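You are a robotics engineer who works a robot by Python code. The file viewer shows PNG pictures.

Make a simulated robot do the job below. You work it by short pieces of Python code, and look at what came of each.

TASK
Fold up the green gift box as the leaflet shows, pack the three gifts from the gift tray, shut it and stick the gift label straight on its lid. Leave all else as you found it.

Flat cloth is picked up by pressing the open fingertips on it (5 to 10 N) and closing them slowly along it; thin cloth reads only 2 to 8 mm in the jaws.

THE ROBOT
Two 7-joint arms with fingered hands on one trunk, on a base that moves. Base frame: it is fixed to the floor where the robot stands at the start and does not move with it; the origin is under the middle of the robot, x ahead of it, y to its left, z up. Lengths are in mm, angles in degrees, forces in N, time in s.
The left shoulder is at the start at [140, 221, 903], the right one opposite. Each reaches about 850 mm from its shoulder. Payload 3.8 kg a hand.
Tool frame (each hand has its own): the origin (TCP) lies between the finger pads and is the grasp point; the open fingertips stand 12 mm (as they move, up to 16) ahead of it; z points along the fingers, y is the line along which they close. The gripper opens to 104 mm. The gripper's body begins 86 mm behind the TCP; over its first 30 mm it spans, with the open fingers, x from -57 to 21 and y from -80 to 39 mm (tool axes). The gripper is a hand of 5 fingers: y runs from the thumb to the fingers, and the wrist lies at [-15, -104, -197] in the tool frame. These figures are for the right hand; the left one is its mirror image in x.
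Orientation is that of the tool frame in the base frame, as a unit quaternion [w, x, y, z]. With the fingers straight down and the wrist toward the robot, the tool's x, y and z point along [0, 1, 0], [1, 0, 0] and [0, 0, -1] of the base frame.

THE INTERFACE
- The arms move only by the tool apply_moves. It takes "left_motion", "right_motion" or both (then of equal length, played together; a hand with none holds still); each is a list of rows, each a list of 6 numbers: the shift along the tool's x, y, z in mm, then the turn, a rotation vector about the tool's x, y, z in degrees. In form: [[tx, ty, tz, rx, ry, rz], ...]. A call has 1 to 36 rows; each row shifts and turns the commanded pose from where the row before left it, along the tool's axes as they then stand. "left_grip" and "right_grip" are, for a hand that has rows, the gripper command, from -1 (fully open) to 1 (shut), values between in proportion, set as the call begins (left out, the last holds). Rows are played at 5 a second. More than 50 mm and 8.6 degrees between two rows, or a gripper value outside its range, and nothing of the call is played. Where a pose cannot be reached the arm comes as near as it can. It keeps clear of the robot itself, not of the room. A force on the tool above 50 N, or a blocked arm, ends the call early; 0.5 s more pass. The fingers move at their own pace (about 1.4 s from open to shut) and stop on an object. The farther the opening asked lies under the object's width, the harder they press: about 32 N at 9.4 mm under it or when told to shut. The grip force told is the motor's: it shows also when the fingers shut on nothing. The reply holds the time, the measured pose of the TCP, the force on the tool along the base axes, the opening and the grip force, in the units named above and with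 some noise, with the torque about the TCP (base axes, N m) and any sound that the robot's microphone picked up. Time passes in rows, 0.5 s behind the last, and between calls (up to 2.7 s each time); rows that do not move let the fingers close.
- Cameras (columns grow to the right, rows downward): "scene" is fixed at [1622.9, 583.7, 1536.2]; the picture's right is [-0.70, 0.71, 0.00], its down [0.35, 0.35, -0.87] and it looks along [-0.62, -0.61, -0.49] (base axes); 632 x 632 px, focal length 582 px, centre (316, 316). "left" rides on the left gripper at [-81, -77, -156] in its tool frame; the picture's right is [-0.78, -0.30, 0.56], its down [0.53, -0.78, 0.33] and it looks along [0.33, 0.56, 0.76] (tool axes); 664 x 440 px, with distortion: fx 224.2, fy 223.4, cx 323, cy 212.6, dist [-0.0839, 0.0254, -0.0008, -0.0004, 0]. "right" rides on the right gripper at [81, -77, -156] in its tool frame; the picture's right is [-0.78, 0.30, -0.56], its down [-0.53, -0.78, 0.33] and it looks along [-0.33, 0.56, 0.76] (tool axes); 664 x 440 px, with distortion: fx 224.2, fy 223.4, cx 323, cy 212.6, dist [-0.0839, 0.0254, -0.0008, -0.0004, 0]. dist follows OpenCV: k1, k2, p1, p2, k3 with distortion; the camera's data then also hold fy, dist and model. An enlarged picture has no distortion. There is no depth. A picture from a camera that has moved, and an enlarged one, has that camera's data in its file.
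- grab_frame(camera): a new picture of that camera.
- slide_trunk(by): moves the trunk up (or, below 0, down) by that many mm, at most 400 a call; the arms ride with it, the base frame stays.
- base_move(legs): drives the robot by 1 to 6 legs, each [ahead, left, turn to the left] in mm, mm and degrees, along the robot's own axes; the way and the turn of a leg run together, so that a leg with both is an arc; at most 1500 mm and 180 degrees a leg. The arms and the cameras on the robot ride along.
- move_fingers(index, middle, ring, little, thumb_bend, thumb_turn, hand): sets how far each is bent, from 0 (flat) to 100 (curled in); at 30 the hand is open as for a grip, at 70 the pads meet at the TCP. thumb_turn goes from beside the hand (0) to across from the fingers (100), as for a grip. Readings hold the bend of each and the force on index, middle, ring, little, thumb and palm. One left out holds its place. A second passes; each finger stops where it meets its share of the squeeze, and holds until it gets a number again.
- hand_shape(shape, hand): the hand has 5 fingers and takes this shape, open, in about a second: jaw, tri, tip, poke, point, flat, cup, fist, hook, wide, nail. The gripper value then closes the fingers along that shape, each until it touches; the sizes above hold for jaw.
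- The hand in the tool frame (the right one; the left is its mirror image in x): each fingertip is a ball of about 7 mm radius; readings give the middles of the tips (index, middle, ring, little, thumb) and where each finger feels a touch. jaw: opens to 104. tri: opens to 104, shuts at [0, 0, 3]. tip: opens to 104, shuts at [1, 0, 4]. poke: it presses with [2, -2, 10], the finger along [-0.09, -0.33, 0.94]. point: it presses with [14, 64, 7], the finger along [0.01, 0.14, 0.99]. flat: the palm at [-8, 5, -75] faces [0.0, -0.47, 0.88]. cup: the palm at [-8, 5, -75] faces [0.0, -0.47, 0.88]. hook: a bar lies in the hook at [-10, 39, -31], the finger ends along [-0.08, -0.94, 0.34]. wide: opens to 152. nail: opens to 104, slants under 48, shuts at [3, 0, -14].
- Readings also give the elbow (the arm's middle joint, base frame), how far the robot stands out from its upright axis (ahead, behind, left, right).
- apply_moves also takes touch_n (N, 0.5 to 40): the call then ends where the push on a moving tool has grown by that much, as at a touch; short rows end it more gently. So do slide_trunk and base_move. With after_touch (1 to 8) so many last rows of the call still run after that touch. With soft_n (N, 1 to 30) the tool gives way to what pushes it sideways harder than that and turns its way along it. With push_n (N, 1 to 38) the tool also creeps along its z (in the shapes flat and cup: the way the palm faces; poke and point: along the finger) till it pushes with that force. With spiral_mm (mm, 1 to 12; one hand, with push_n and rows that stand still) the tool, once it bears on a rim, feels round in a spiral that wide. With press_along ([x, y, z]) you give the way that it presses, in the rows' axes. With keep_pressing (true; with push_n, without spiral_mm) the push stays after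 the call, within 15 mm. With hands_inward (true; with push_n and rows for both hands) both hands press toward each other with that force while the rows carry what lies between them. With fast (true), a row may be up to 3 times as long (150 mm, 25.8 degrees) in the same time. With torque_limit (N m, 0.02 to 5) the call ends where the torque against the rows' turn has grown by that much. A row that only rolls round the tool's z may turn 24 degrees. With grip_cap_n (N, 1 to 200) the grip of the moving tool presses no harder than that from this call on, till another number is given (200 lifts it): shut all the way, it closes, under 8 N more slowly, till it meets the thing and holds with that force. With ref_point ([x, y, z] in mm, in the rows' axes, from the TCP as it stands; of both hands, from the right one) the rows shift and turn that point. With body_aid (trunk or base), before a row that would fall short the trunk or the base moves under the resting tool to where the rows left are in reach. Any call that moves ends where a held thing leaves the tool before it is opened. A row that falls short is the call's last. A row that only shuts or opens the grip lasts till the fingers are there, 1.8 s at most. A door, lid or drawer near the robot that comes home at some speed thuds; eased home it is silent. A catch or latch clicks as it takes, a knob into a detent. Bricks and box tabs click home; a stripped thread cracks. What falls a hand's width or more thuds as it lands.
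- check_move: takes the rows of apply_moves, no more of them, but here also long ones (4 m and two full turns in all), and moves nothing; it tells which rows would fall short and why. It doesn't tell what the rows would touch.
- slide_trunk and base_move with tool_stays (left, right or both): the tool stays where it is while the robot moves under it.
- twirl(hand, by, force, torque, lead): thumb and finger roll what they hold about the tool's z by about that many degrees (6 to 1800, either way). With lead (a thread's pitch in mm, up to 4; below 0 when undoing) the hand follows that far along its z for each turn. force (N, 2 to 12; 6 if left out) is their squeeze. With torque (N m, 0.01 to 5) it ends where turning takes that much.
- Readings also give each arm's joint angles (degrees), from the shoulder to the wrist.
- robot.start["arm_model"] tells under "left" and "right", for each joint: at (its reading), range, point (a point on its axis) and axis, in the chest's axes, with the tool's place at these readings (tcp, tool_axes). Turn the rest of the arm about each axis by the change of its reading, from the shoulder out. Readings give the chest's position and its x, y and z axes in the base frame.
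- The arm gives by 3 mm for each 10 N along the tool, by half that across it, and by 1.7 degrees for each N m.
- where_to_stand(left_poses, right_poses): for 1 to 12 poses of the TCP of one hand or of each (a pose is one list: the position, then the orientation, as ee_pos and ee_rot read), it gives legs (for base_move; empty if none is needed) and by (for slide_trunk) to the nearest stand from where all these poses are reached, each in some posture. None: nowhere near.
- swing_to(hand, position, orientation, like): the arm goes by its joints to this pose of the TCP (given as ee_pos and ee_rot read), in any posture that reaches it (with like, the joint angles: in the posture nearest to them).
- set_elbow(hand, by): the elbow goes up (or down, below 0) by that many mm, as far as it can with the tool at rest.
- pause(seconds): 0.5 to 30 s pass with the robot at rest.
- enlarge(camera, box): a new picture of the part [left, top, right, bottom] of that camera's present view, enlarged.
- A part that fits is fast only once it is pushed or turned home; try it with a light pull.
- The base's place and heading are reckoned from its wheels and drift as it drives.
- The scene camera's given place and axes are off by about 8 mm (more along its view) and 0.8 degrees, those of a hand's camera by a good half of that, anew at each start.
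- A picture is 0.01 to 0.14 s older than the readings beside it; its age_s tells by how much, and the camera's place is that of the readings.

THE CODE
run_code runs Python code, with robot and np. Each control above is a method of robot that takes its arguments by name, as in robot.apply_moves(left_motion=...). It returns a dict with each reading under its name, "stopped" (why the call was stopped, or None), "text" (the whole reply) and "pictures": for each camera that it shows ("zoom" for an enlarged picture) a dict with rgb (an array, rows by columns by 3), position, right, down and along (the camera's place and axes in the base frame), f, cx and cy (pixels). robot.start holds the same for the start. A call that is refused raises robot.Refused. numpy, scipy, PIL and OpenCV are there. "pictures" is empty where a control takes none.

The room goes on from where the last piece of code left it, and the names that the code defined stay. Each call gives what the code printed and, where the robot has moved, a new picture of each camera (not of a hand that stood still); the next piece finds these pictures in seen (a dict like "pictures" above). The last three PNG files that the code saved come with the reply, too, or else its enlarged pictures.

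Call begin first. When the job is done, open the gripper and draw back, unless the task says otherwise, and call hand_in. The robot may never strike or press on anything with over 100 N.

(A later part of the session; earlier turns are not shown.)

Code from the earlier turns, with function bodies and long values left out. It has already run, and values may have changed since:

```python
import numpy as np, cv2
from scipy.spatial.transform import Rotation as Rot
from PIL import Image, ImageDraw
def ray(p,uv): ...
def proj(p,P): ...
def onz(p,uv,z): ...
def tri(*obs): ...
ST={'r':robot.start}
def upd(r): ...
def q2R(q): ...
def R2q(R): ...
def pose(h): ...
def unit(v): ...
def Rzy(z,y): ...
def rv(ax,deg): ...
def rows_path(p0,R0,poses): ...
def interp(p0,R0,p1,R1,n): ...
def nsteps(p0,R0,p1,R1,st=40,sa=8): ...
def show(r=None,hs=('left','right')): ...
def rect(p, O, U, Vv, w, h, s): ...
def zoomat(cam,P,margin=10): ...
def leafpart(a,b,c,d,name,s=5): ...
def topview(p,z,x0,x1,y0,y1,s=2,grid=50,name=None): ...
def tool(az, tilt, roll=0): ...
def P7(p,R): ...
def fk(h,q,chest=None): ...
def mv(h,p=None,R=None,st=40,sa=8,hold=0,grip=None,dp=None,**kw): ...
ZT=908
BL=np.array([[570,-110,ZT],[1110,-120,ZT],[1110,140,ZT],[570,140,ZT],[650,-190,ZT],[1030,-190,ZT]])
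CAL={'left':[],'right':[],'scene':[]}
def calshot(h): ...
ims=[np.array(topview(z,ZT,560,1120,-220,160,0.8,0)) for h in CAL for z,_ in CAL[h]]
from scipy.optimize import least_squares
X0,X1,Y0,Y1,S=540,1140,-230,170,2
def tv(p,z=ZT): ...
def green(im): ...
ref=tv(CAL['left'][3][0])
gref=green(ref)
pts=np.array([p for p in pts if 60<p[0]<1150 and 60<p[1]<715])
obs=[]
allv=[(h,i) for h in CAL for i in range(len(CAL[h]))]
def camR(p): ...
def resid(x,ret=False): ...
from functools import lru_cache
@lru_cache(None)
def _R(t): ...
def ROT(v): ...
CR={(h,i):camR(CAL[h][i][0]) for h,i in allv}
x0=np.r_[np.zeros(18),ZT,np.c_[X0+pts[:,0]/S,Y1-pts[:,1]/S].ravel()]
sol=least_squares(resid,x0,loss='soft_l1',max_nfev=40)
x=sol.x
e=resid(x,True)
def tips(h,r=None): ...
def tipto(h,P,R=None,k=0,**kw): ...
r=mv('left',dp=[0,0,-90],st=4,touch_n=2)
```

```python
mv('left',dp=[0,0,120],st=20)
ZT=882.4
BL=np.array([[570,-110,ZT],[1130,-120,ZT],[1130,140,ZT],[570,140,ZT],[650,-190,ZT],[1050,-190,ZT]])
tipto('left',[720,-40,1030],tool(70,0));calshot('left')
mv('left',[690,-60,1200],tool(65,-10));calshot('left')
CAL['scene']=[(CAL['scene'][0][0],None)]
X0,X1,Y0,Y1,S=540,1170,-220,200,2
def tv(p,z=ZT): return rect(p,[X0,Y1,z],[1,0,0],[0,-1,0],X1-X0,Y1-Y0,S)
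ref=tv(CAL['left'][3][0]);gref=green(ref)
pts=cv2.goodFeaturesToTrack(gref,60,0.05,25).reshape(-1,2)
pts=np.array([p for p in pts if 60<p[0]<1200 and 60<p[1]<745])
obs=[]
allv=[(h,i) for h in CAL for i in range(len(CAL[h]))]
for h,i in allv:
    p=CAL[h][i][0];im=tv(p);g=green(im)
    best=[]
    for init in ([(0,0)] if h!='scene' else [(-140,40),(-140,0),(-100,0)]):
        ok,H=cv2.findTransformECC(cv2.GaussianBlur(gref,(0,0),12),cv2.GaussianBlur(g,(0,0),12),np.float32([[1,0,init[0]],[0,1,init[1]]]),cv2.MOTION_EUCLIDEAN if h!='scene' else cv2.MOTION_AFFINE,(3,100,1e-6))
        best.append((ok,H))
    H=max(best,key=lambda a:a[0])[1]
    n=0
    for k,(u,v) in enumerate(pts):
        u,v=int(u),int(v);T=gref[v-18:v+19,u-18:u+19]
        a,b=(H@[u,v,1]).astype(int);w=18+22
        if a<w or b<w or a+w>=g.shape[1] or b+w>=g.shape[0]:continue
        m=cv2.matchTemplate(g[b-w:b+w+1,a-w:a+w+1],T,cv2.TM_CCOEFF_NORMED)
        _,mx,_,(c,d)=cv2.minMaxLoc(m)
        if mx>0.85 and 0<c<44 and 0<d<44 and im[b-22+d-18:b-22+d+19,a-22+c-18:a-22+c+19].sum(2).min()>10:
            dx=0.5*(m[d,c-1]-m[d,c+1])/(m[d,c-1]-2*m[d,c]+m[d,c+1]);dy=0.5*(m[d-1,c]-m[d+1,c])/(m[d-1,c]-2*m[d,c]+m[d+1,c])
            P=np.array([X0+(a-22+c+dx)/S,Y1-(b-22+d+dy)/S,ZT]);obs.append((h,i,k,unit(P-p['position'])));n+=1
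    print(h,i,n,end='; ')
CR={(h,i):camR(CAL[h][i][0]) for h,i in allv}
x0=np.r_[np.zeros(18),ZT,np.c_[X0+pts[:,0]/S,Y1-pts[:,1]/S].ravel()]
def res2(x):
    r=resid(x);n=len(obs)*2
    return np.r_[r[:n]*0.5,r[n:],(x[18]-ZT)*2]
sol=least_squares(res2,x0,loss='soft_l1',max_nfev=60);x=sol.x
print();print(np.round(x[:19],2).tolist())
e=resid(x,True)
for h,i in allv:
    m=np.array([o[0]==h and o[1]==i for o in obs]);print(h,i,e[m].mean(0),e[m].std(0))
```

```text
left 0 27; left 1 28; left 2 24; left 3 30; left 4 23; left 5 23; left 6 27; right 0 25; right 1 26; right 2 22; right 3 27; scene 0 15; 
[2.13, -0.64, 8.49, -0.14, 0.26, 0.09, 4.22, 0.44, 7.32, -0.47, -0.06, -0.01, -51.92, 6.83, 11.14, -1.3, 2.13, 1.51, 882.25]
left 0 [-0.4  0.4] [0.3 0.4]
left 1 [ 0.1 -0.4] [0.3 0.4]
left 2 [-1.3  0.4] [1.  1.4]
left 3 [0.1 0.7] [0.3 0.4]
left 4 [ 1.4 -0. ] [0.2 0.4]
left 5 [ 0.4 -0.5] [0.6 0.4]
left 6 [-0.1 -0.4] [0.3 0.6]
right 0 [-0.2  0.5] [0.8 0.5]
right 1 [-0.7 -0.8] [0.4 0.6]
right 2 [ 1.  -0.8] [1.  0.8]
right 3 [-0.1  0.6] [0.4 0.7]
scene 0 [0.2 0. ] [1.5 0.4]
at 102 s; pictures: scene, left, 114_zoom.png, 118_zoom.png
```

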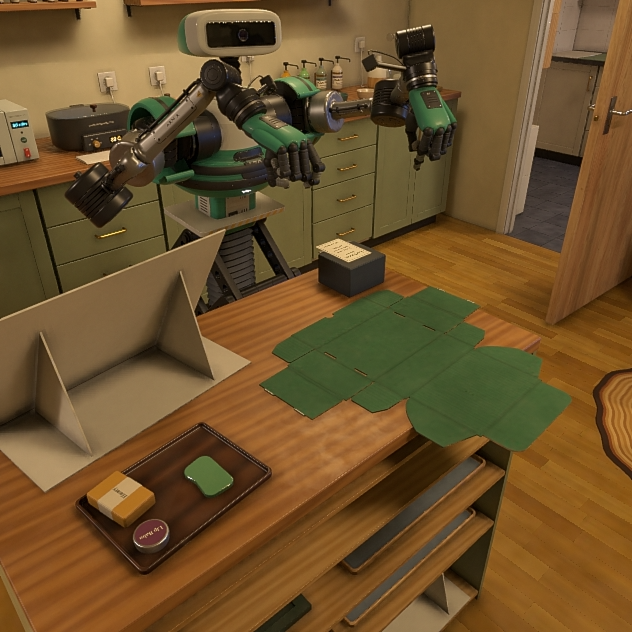

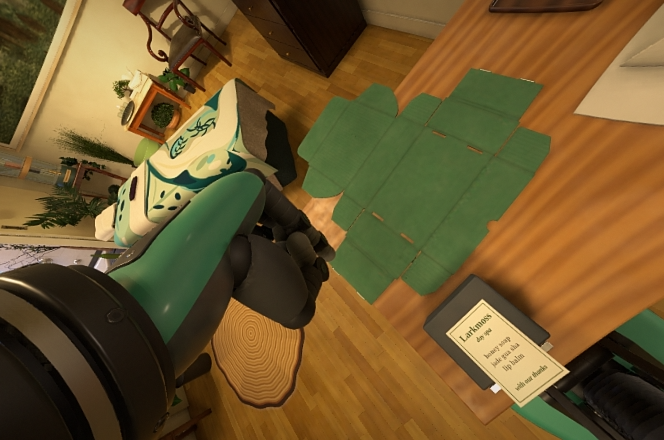

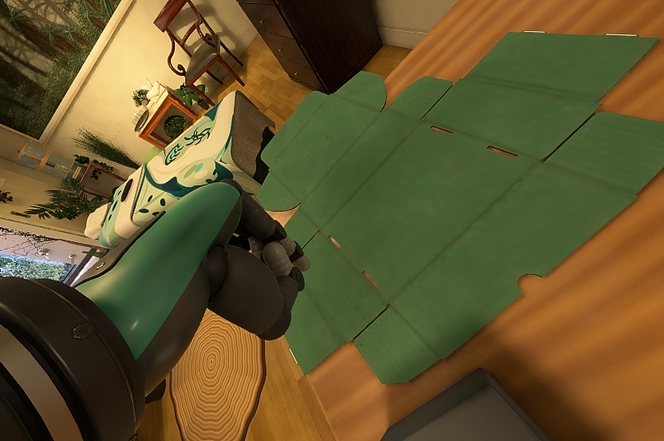

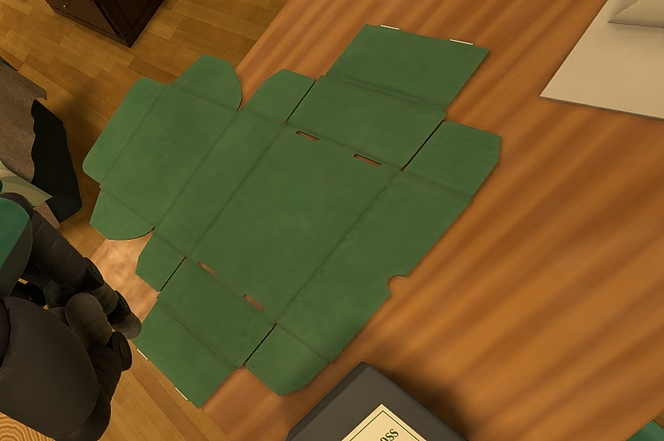

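```python
CORR={'left':x[0:6].copy(),'right':x[6:12].copy(),'scene':x[12:18].copy()}
def fix(p,cam):
    if p.get('fixed'):return p
    C=camR(p);c=CORR[cam];C2=C@ROT(c[3:6]);q=dict(p)
    q.update(position=p['position']+C@c[:3],right=C2[:,0],down=C2[:,1],along=C2[:,2],fixed=True);return q
def grab(cam): return fix(robot.grab_frame(camera=cam)['pictures'][cam],cam)
def zoomat(cam,P,margin=10):
    p=grab(cam)
    m=proj(p,P);H,W=p['rgb'].shape[:2]
    b=[max(0,m[:,0].min()-margin),max(0,m[:,1].min()-margin),min(W,m[:,0].max()+margin),min(H,m[:,1].max()+margin)]
    return fix(robot.enlarge(camera=cam,box=[int(a) for a in b])['pictures']['zoom'],cam)
BOX={'c':np.array([851.,-20.,ZT]),'a':-3.0}
def BR(): return rv([0,0,1],BOX['a'])
def B(*P):
    P=np.array(P[0] if len(P)==1 else P,float);return BOX['c']+P@BR().T
def Bi(P): return (np.array(P,float)-BOX['c'])@BR()
def boxview(p,x0,x1,y0,y1,z=0,s=2,grid=20,name=None):
    Rb=BR();im=rect(p,B(x0,y1,z),Rb[:,0],-Rb[:,1],x1-x0,y1-y0,s)
    I=Image.fromarray(im);d=ImageDraw.Draw(I)
    for x in range(int(np.ceil(x0/grid))*grid,int(x1),grid):
        d.text(((x-x0)*s-8,2),str(x),fill=(255,255,0))
        for y in range(int(np.ceil(y0/grid))*grid,int(y1),grid):
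            u,v=(x-x0)*s,(y1-y)*s;d.line([(u-1,v),(u+1,v)],fill=(255,255,0));d.line([(u,v-1),(u,v+1)],fill=(255,255,0))
    for y in range(int(np.ceil(y0/grid))*grid,int(y1),grid):
        d.text((2,(y1-y)*s-5),str(y),fill=(255,255,0))
    if name:I.save(name)
    return I
z=zoomat('left',B([[-280,-160,0],[280,-160,0],[280,100,0],[-280,100,0],[-170,370,0],[170,370,0]]),0)
ZFLAT=z
boxview(z,-300,300,-180,380,0,2,20,'top0.png')
```

```text
at 102 s; pictures: top0.png
```

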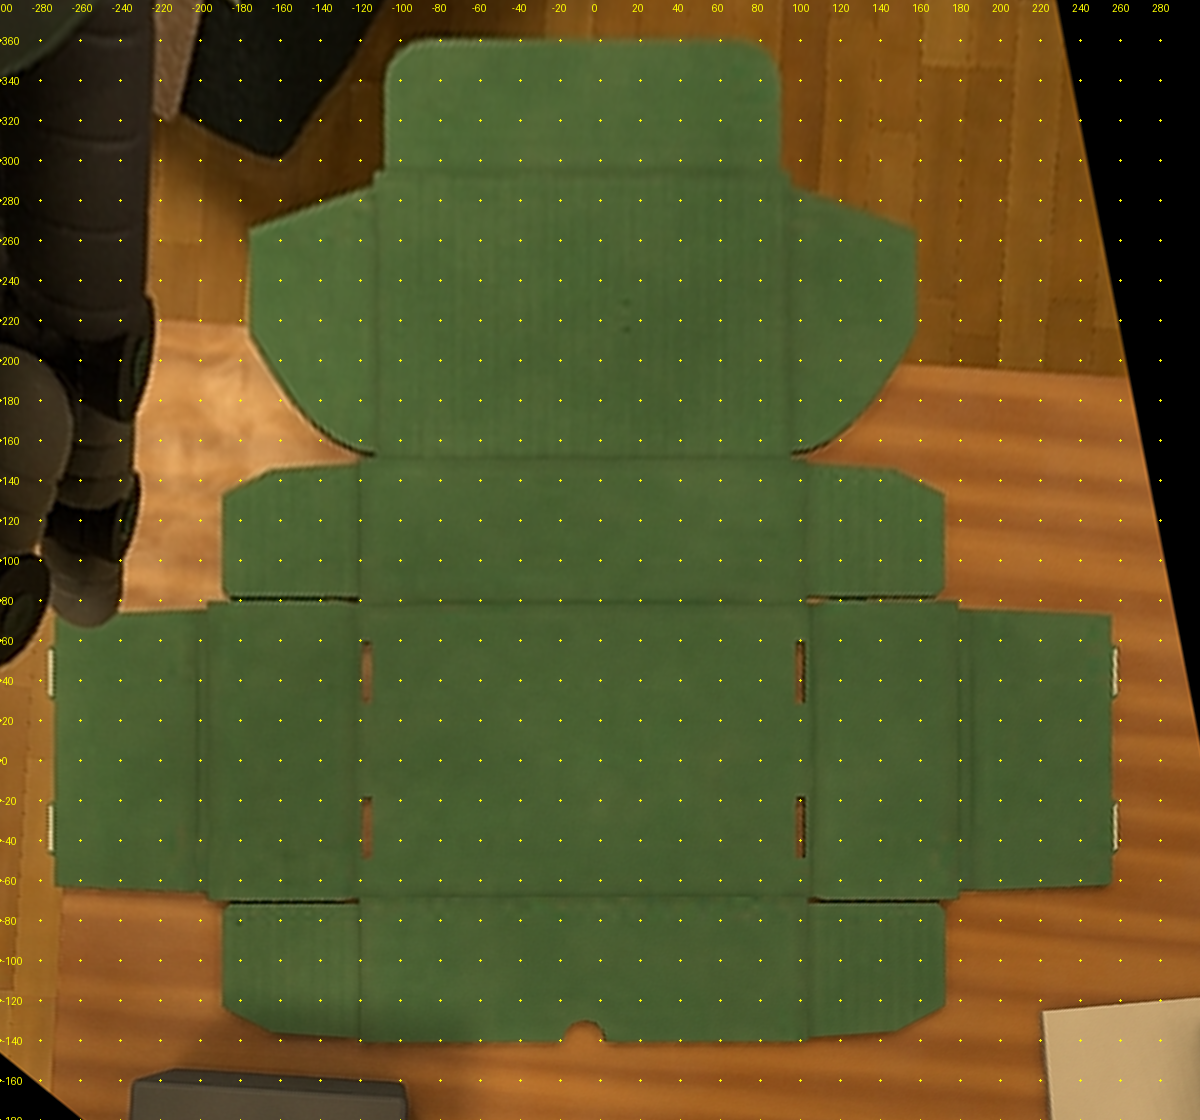

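```python
BOX['c']=B(-8.3,5.5,0)
def bt(h,k=None):
    t=Bi(tips(h));return t if k is None else t[k]
def btool(az,tilt,roll=0): return tool(az+BOX['a'],tilt,roll)
tipto('left',B(-60,15,120),btool(30,5))
tipto('left',B(-60,15,22))
r=mv('left',dp=[0,0,-25],st=3,touch_n=2);print(bt('left',0))
r=upd(robot.apply_moves(left_motion=[[0]*6]*4,push_n=8,keep_pressing=True));show(hs=['left']);print(bt('left',0),r['left_elbow'])
r=upd(robot.move_fingers(hand='right',index=0));print(r['right_fingertips'],r['right_bend'])
tipto('right',B(55,-172,150),btool(90,0),k=4);print(ST['r']['right_elbow'])
tipto('right',B(55,-172,25),k=4);print(ST['r']['right_elbow'])
show();print(bt('right'))
```

```text
[-61.5  15.3   7.3]
t=107.7 stopped=None
 left p=[781.    6.4 892.4] z=[0.08, 0.04, -1.0] y=[0.89, 0.45, 0.09] F=[ 0.6 -0.7  8.9] open=0.0 gf=0.0 ff=[8.7 0.  0.  0.  0.  0. ]
[-61.   15.3   6.8] [496.7, -317.0, 1097.0]
[[11.5, 82.5, -15.9], [-8.9, -3.9, -48.0], [-25.4, -7.5, -54.9], [-37.3, -8.8, -61.5], [2.5, -23.2, -14.6]] [14.0, 93.0, 95.0, 96.0, 44.0, 100.0]
[1143.1, -472.0, 1106.0]
[1143.1, -492.4, 1067.5]
t=113.2 stopped=None
 left p=[781.4   6.8 892.3] z=[0.08, 0.04, -1.0] y=[0.89, 0.45, 0.09] F=[ 0.9 -1.1  9.5] open=0.0 gf=0.1 ff=[8.9 0.1 0.1 0.  0.1 0. ]
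 right p=[ 890.  -164.   894.2] z=[0.0, 0.0, -1.0] y=[0.05, 1.0, 0.0] F=[ 0.   0.2 -0.3] open=105.3 gf=0.0 ff=[0.  0.1 0.  0.  0.  0. ]
[[  43.1  -51.9   36. ]
 [  63.5 -151.2   59.8]
 [  80.  -154.8   66.8]
 [  91.9 -156.    73.4]
 [  52.9 -171.9   27.1]]
at 113 s; pictures: scene, right, left
```

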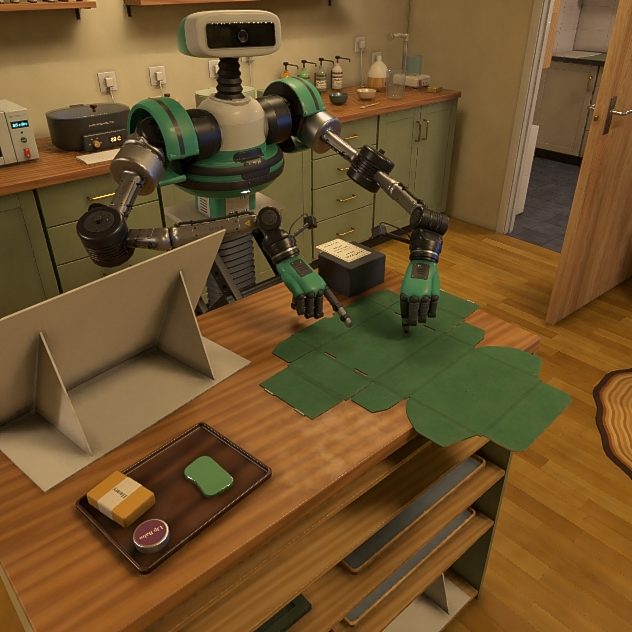

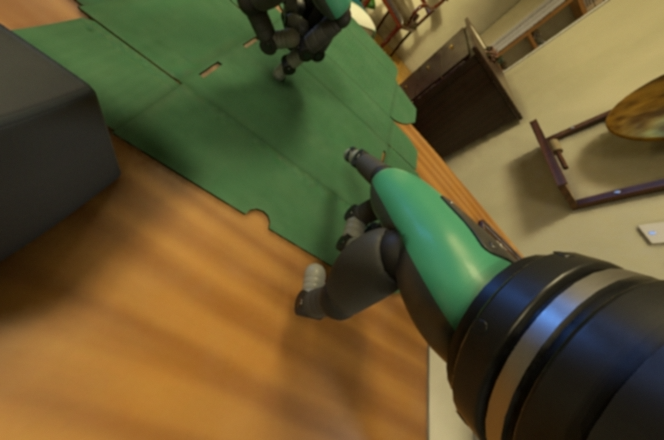

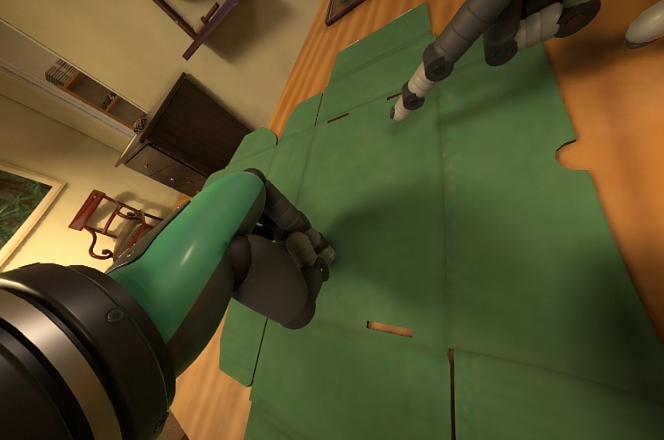

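```python
def st(h,k=None,tag=''):
    r=ST['r'];print(tag,h,'tip',bt(h,k) if k is not None else bt(h)[[0,4]].round(1).tolist(),'F',np.array(r[h+'_ft_force'])@BR(),'ff',np.array(r[h+'_finger forces']),(r['stopped'] or '')[:90],[l for l in r['text'].split('\n') if 'sound' in l.lower() or 'heard' in l.lower()] or '')
r=mv('right',dp=[0,0,-30],st=3,touch_n=2);st('right',4)
def bmv(h,d,**kw): return mv(h,dp=BR()@np.array(d,float),**kw)
r=bmv('right',[0,14,0],st=3,push_n=2);st('right',4)
robot.enlarge(camera='left',box=[530,0,664,110])
```

```text
right tip [  53.8 -170.8    5.9] F [ 0.  -0.4  1.1] ff [0.1 0.1 0.  0.  0.4 0. ] stopped in row 9 (right hand): the force on the tool changed by as much as was asked; the  
 right tip [  52.3 -158.5    5.6] F [-1.  -0.8  1. ] ff [0.  0.1 0.1 0.  2.  0. ]
at 117 s; pictures: scene, right, 132_zoom.png
```

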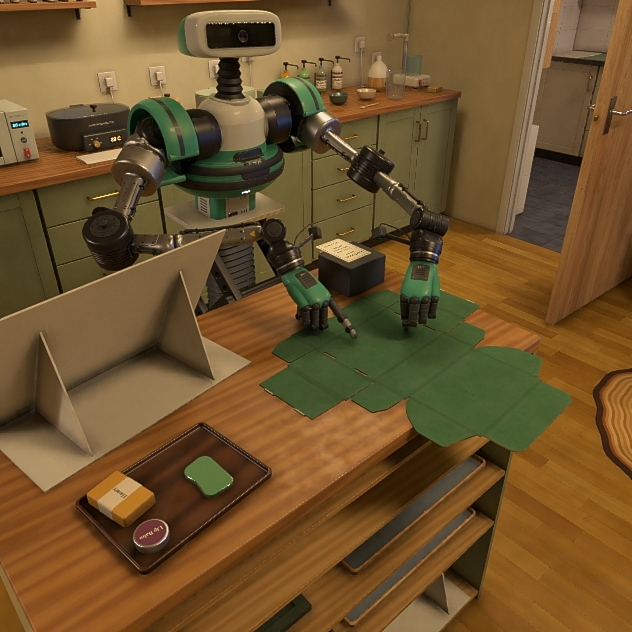

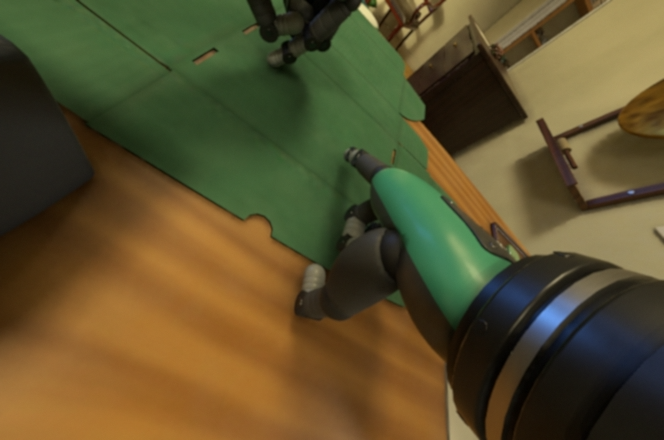

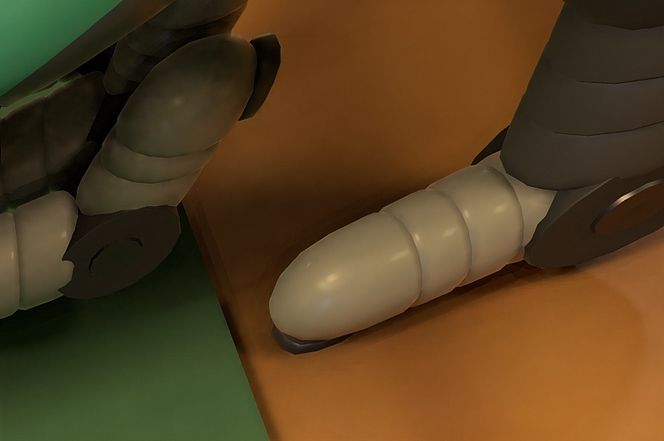

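```python
for i in range(3):
    r=bmv('right',[0,3.5,0],st=2,push_n=2);st('right',4)
robot.enlarge(camera='left',box=[530,0,664,110])
```

```text
right tip [  52.2 -154.4    6.5] F [-0.7 -0.6  3.1] ff [0.1 0.1 0.1 0.  2.9 0.1]  
 right tip [  54.6 -152.7    5. ] F [-0.5 -3.4  2.8] ff [0.  0.1 0.  0.  4.1 0. ]  
 right tip [  53.1 -151.8    4.5] F [ 0.3 -4.4  2.1] ff [0.  0.  0.  0.  5.8 0. ]
at 120 s; pictures: scene, right, 137_zoom.png
```

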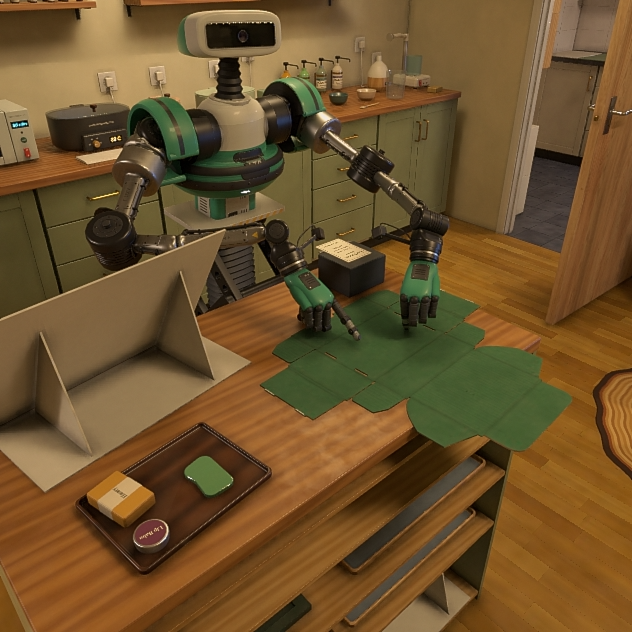

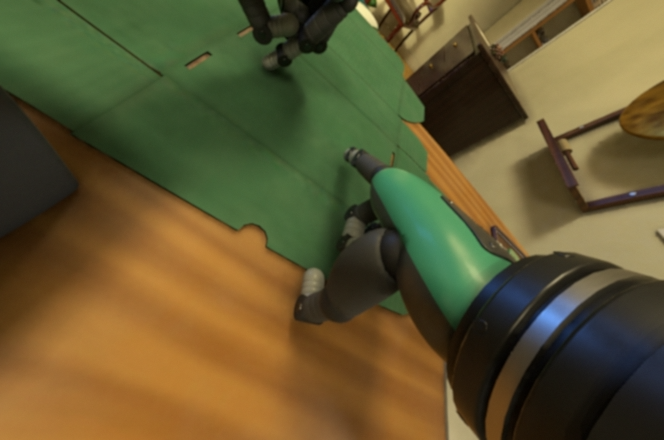

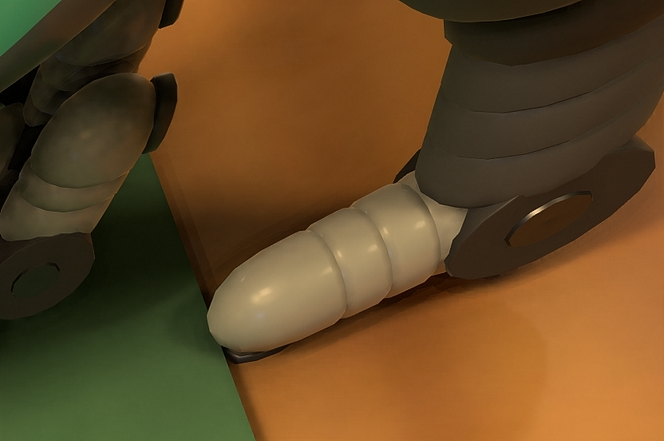

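```python
def path(h,poses,grip=None,hold=0,**kw):
    p0,R0=pose(h);full=[]
    pp,RR=p0,R0
    for p,R in poses:
        full+=interp(pp,RR,p,R,nsteps(pp,RR,p,R,45,8));pp,RR=np.array(p,float),R
    rows=rows_path(p0,R0,full)+[[0]*6]*hold
    for i in range(0,len(rows),36):
        a={h+'_motion':rows[i:i+36]}
        if grip is not None:a[h+'_grip']=grip
        r=upd(robot.apply_moves(**a,**kw))
        if r['stopped']:break
    return r
def relpath(h,ds,**kw):
    p0,R0=pose(h);return path(h,[(p0+BR()@np.array(d,float),R0) for d in ds],**kw)
r=relpath('right',[[0,78*(1-np.cos(a)),78*np.sin(a)] for a in np.radians(np.arange(2,17,2))]);st('right',4);st('left',0)
robot.enlarge(camera='left',box=[430,0,664,200])
```

```text
right tip [  53.6 -144.2   24.9] F [ 1.2  0.5 -0.5] ff [0.  0.  0.  0.  0.1 0. ]  
 left tip [-69.6   9.9   9.6] F [-0.4 -0.   8.9] ff [8.9 0.  0.  0.  0.  0.1]
at 122 s; pictures: scene, right, 140_zoom.png
```

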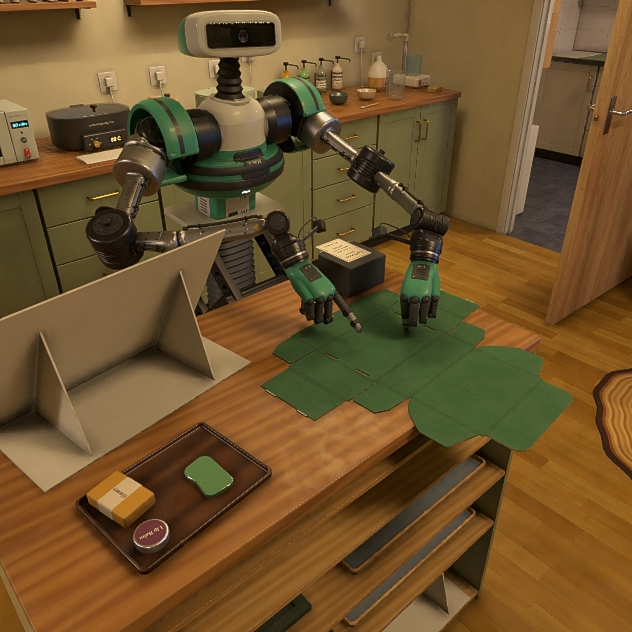

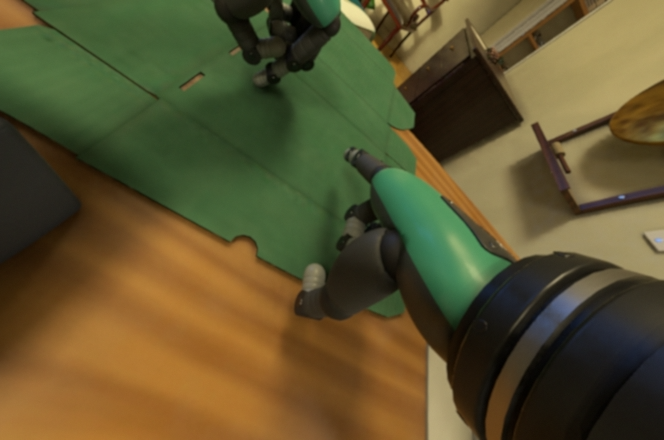

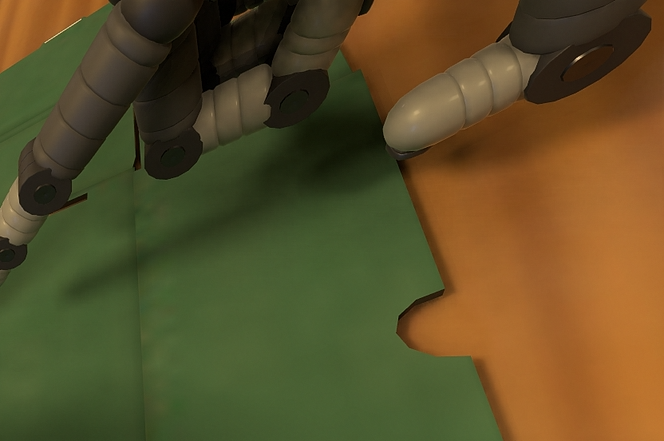

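```python
r=upd(robot.pause(seconds=0.5));print(r['left_fingertips'],r['left_bend'],r['left_ee_pos']);st('left',0)
z=zoomat('scene',B([[-200,-160,0],[280,-160,0],[280,100,0],[-200,100,60]]),0)
boxview(z,-300,300,-180,180,0,2,20,'top0.png')
Image.fromarray(z['rgb']).save('s.png')
boxview(grab('left'),-200,200,-180,120,0,2,20,'top1.png')
```

```text
[[-3.4, -7.1, -1.1], [9.9, -3.9, -47.1], [25.1, -7.2, -54.4], [37.7, -8.8, -62.7], [-6.8, -3.2, -41.2]] [74.0, 93.0, 95.0, 96.0, 100.0, 100.0] [779.2, 6.0, 891.1]
 left tip [-69.3  10.2   9.2] F [-0.3  2.4  9. ] ff [7.8 0.1 0.1 0.1 0.  0.1]
at 123 s; pictures: scene, top0.png, s.png, top1.png
```

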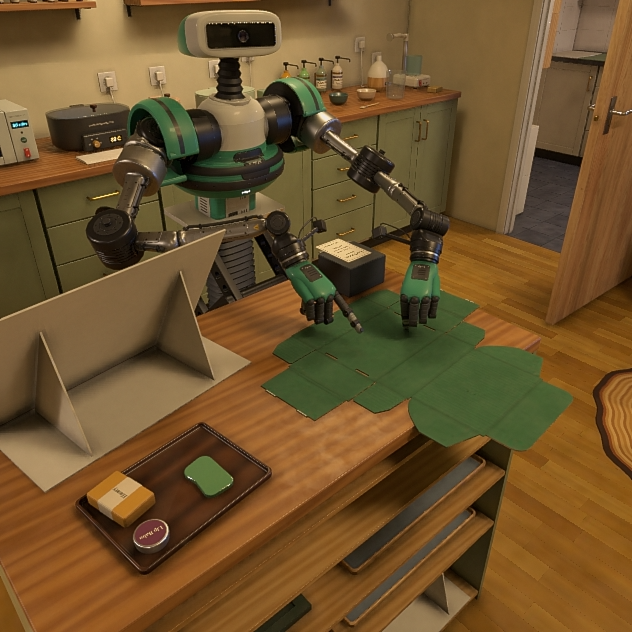

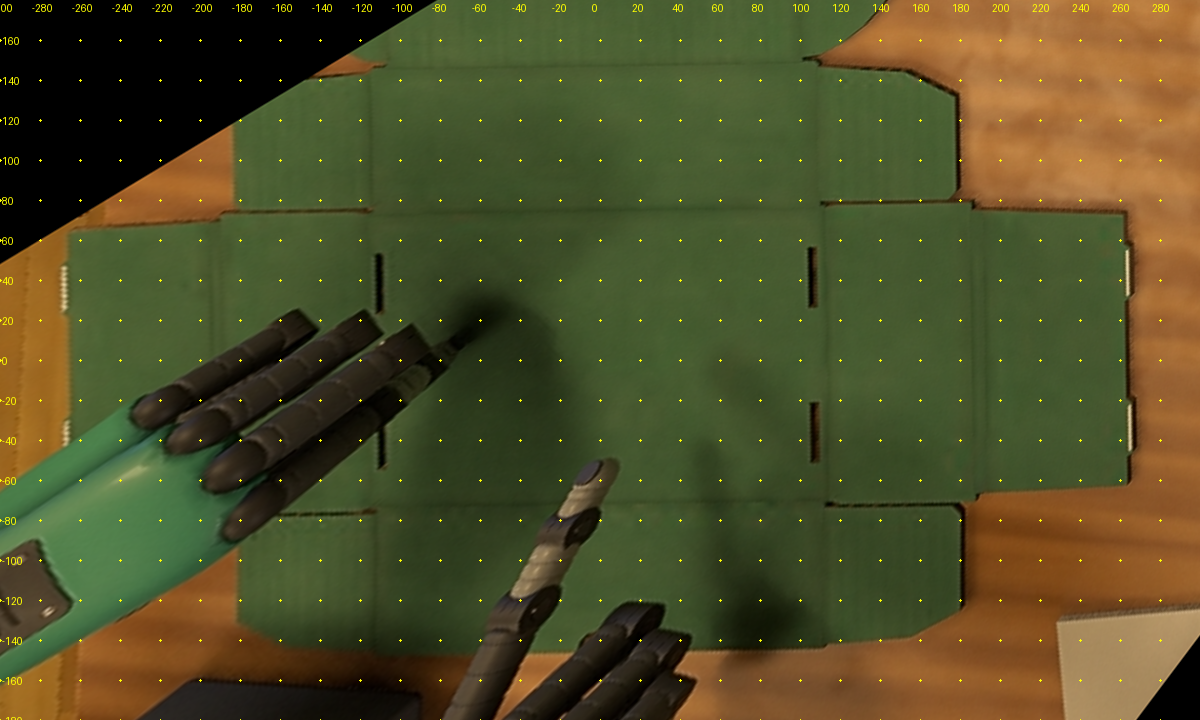

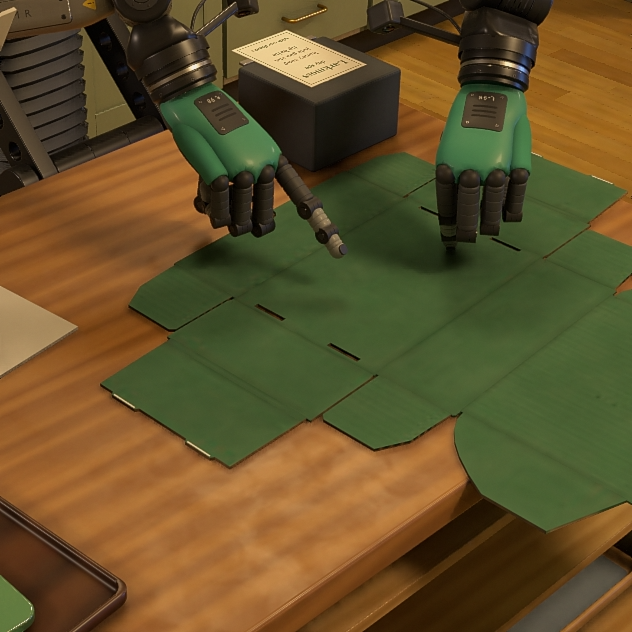

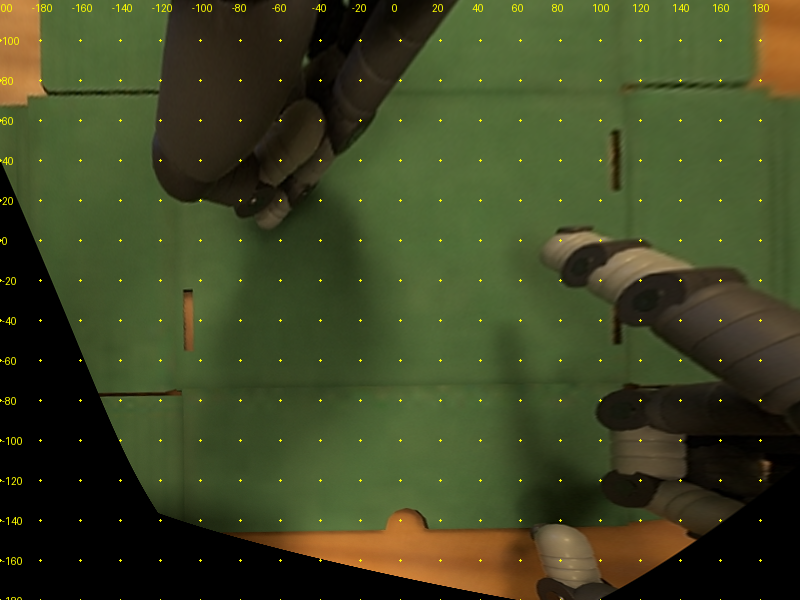

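```python
ANG=dict(F=0,K=0,FL=0,FR=0,KL=0,KR=0,L=0,R=0,Li=0,Ri=0,lid=0,DL=0,DR=0,T=0)
def hinge(p,ax,a):
    R=rv(ax,a);T=np.eye(4);T[:3,:3]=R;p=np.array([p[0],p[1],-1.5]);T[:3,3]=p-R@p;return T
def panels(A=None):
    A=dict(ANG,**(A or {}));out={}
    def add(n,T,poly): 
        P=np.array([[x,y,-1.5,1] for x,y in poly]);out[n]=(P@T.T)[:,:3]
    I=np.eye(4)
    add('base',I,[(-114.5,-73.2),(114.5,-73.2),(114.5,73.2),(-114.5,73.2)])
    TF=hinge((0,-73.2),[-1,0,0],A['F']);TK=hinge((0,73.2),[1,0,0],A['K'])
    add('F',TF,[(-112,-73.2),(-112,-146),(-10,-146),(-7,-139),(0,-136),(7,-139),(10,-146),(112,-146),(112,-73.2)])
    add('K',TK,[(-112,73.2),(-112,146.2),(112,146.2),(112,73.2)])
    TL=TK@hinge((0,146.2),[1,0,0],A['lid']);add('lid',TL,[(-103.5,146.2),(-103.5,288),(103.5,288),(103.5,146.2)])
    add('T',TL@hinge((0,288),[1,0,0],A['T']),[(-99,288),(-99,335),(-93,349),(-79,355),(79,355),(93,349),(99,335),(99,288)])
    for s,n in [(-1,'L'),(1,'R')]:
        for T,m,t in [(TF,'F',-1),(TK,'K',1)]:
            add(m+n,T@hinge((s*112,0),[0,-s,0],A[m+n]),[(s*112,t*77),(s*178,t*77),(s*181,t*80),(s*181,t*128),(s*156,t*141),(s*112,t*143)])
        T=hinge((s*114.5,0),[0,-s,0],A[n]);add(n,T,[(s*114.5,-75),(s*188,-75),(s*188,75),(s*114.5,75)])
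        T=T@hinge((s*188,0),[0,-s,0],A[n+'i']/2)@hinge((s*194,0),[0,-s,0],A[n+'i']/2)
        add(n+'i',T,[(s*194,-70.5),(s*264,-67.5),(s*264,-52),(s*267.5,-51),(s*267.5,-27),(s*264,-26),(s*264,26),(s*267.5,27),(s*267.5,51),(s*264,52),(s*264,67.5),(s*194,70.5)])
        add('D'+n,TL@hinge((s*103.5,0),[0,-s,0],A['D'+n]),[(s*103.5,148),(s*122,152),(s*140,166),(s*167,208),(s*167,260),(s*103.5,282)])
        for t in (-1,1): add('slot%d%d'%(s,t),I,[(s*105.5,t*24),(s*111,t*24),(s*111,t*54),(s*105.5,t*54)])
    return out
def overlay(p,name,A=None,only=None,sc=1,pts=None):
    I=Image.fromarray(p['rgb']);I=I.resize((int(I.width*sc),int(I.height*sc)),Image.LANCZOS);d=ImageDraw.Draw(I)
    for n,P in panels(A).items():
        if only and not any(n.startswith(o) for o in only):continue
        W=B(P);W=np.vstack([np.linspace(W[i],W[(i+1)%len(W)],6) for i in range(len(W))])
        if ((W-p['position'])@p['along']).min()<15:continue
        m=(proj(p,W)+0.5)*sc-0.5;d.line([tuple(a) for a in m],fill=(255,60,255),width=1)
    if pts is not None:
        for u,v in proj(p,B(pts))*sc:d.ellipse([u-2,v-2,u+2,v+2],outline=(0,255,255))
    if name:I.save(name)
    return I
BOX['a']+=0.8;BOX['c']=B(0,1,0)
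bmv('right',[0,-30,60])
bmv('left',[0,0,60])
r=upd(robot.hand_shape(shape='jaw',hand='left'));r=mv('left',grip=-0.5,hold=3);print(r['left_fingertips'])
mv('left',B(-50,-5,40),btool(20,0))
r=bmv('left',[0,0,-40],st=3,touch_n=3);st('left')
r=upd(robot.apply_moves(left_motion=[[0]*6]*5,push_n=16,keep_pressing=True));st('left');print(bt('left'))
z=zoomat('scene',B([[-200,-160,0],[280,-160,0],[280,100,0],[-200,100,60]]),0);overlay(z,'s.png')
```

```text
[[-5.7, 46.1, 4.3], [11.1, 45.6, 3.7], [26.2, 46.8, 0.5], [41.5, 48.3, -14.4], [-0.5, -47.0, 2.9]]
 left tip [[-3.1, 3.9, 8.4], [-92.5, -22.8, 10.0]] F [-0.7 -0.9  1. ] ff [0.  1.4 0.  0.  0.  0. ] stopped in row 12 (left hand): the force on the tool changed by as much as was asked; the  
 left tip [[-2.5, 4.9, 8.4], [-91.9, -21.9, 9.0]] F [-1.7 -1.9 15.4] ff [ 0.  10.4  0.1  0.   5.3  0. ]  
[[ -2.5   4.9   8.4]
 [ -9.6  20.1   8.2]
 [-12.8  35.1  12.3]
 [-16.7  49.9  27.2]
 [-91.9 -21.9   9. ]]
at 132 s; pictures: scene, right, left, s.png
```

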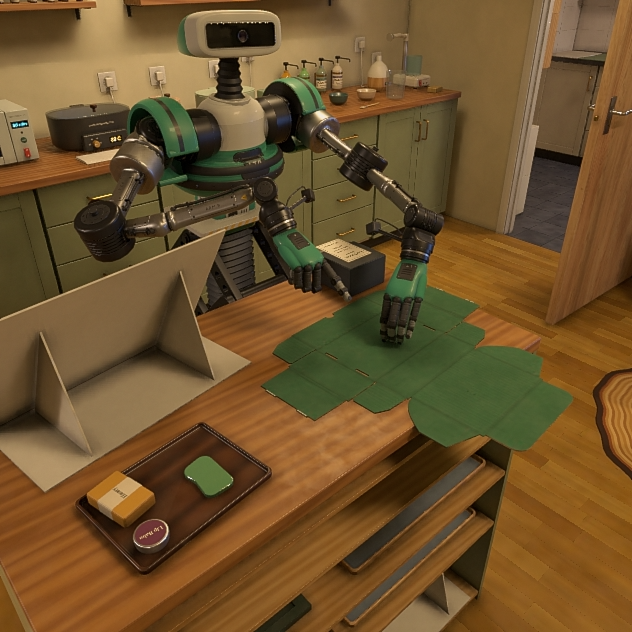

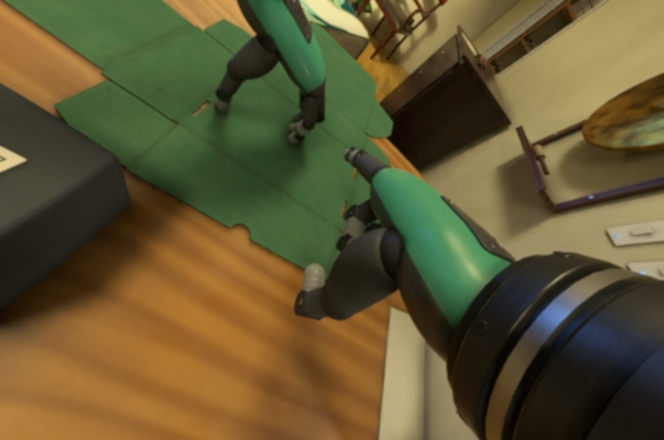

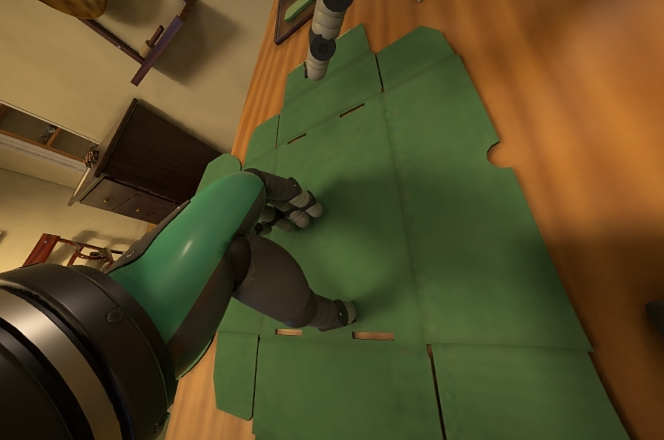

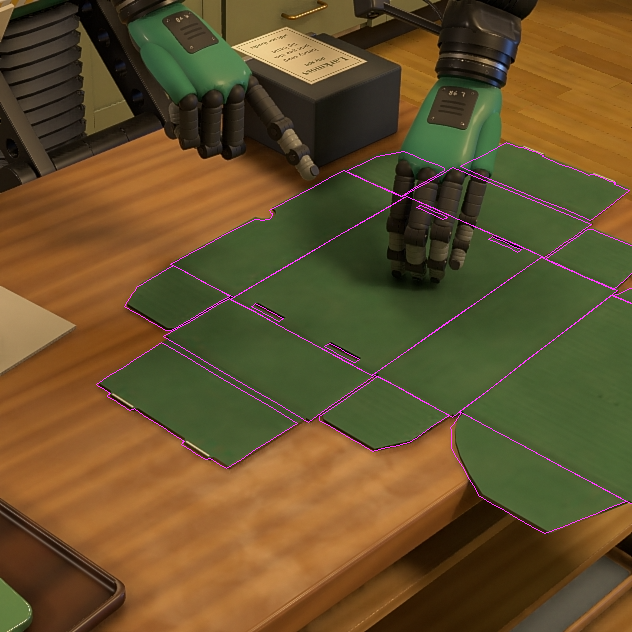

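```python
tipto('right',B(55,-165,20),btool(90,-1.5),k=4)
r=bmv('right',[0,0,-25],st=3,touch_n=2);st('right')
r=bmv('right',[0,10,0],st=3,push_n=3);st('right')
for i in range(4):
    r=bmv('right',[0,3,0],st=2,push_n=3);st('right')
    if ST['r']['right_finger forces'][4]>8.5:break
robot.enlarge(camera='right',box=[270,230,370,330])
for i in range(4):
    r=bmv('right',[0,0.8,3.5],st=2);st('right')
robot.enlarge(camera='right',box=[270,230,370,330])
```

```text
right tip [[45.5, -44.3, 12.1], [54.8, -164.2, 5.7]] F [ 0.  -0.2 -0.3] ff [0.  0.  0.  0.  0.5 0.1] stopped in row 7 (right hand): the force on the tool changed by as much as was asked; the  
 right tip [[46.6, -34.7, 11.0], [55.7, -154.7, 4.6]] F [-0.2 -0.3  3.1] ff [0.  0.  0.1 0.  3.  0.1]  
 right tip [[46.4, -31.4, 11.4], [55.5, -151.3, 5.3]] F [ 0.3 -1.   2.6] ff [0.  0.  0.  0.  3.2 0. ]  
 right tip [[45.8, -29.4, 12.4], [56.2, -151.3, 6.0]] F [ 0.6 -2.7  2. ] ff [0.  0.  0.1 0.1 5.2 0.1]  
 right tip [[46.8, -26.7, 11.4], [57.1, -150.6, 4.7]] F [ 0.1 -5.9  2.9] ff [0.  0.1 0.1 0.  8.8 0. ]  
 right tip [[46.4, -25.4, 12.0], [56.7, -149.3, 5.3]] F [ 0.2 -4.4 -0.8] ff [0.1 0.  0.  0.1 8.2 0.1]  
 right tip [[46.4, -25.4, 15.8], [56.7, -149.3, 9.1]] F [ 0.9 -4.6  0. ] ff [0.  0.  0.  0.1 8.7 0. ]  
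 right tip [[47.4, -23.5, 18.6], [57.8, -147.4, 12.1]] F [ 1.1 -4.9 -1.5] ff [0.1 0.  0.  0.  9.1 0. ]  
 right tip [[45.4, -22.5, 20.6], [56.1, -147.9, 13.5]] F [ 0.8 -5.4 -1.7] ff [0.  0.1 0.  0.  8.8 0.1]
at 143 s; pictures: scene, right, left, 163_zoom.png, 168_zoom.png
```

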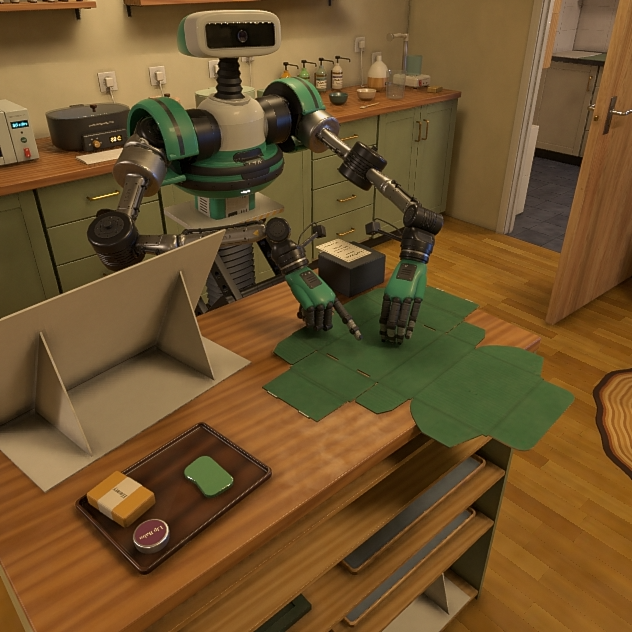

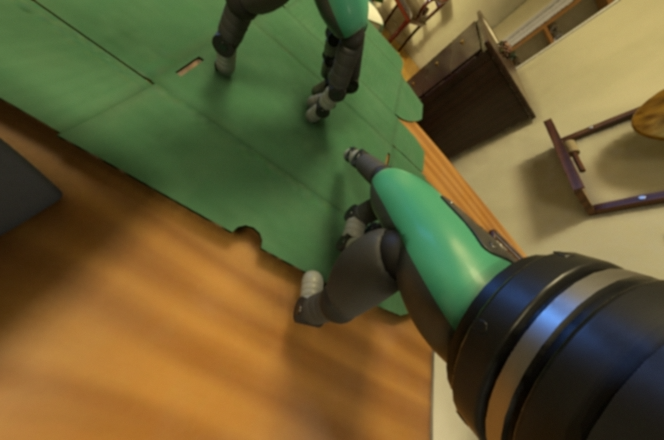

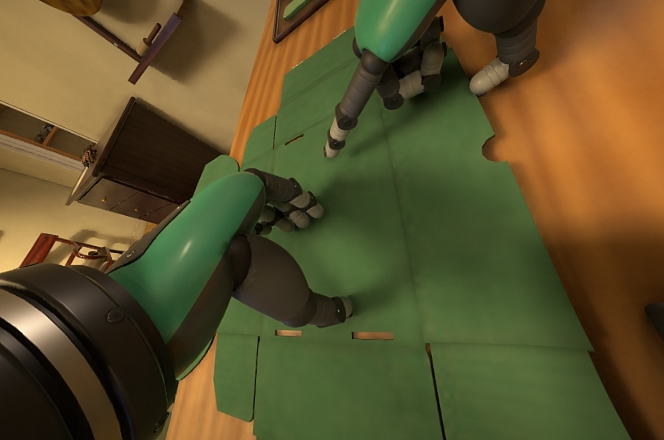

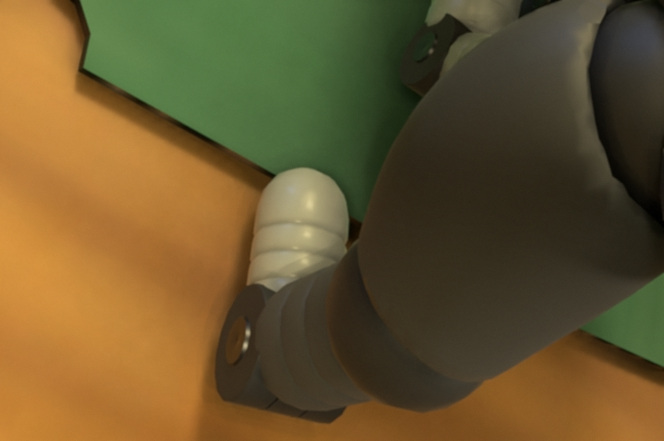

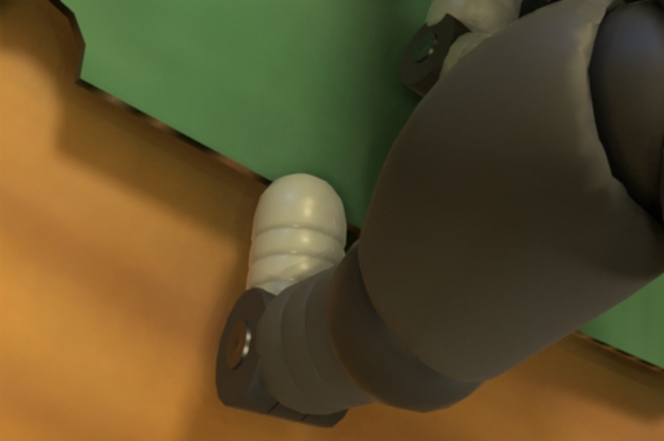

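```python
def arcF(a,r,yh=-70.5): return np.array([0,yh-r*np.cos(np.radians(a)),-1.5+r*np.sin(np.radians(a))])
for a0,a1 in [(11,25),(25,40),(40,55)]:
    r=relpath('right',[arcF(a,79)-arcF(a0,79) for a in np.linspace(a0,a1,8)[1:]]);st('right')
st('left')
z=zoomat('scene',B([[-200,-160,0],[280,-160,0],[280,100,0],[-200,100,100]]),0);overlay(z,'s.png',dict(F=50),only=['F','base'])
```

```text
right tip [[46.9, -16.0, 39.7], [57.7, -140.3, 31.6]] F [ 1.2 -5.9 -2.8] ff [0.  0.  0.1 0.  7.2 0.1]  
 right tip [[44.7, -6.2, 56.7], [56.5, -131.0, 48.7]] F [ 0.8 -5.3 -1.2] ff [0.  0.1 0.1 0.1 7.  0. ]  
 right tip [[47.6, 9.9, 72.2], [58.9, -114.4, 64.5]] F [ 1.7 -4.5 -1.1] ff [0.1 0.  0.1 0.1 5.5 0. ]  
 left tip [[-2.3, 5.5, 7.9], [-87.6, -18.3, 10.0]] F [ 0.6  2.4 16.3] ff [3.2 3.1 0.  0.1 9.3 0.1]
at 148 s; pictures: scene, right, s.png
```

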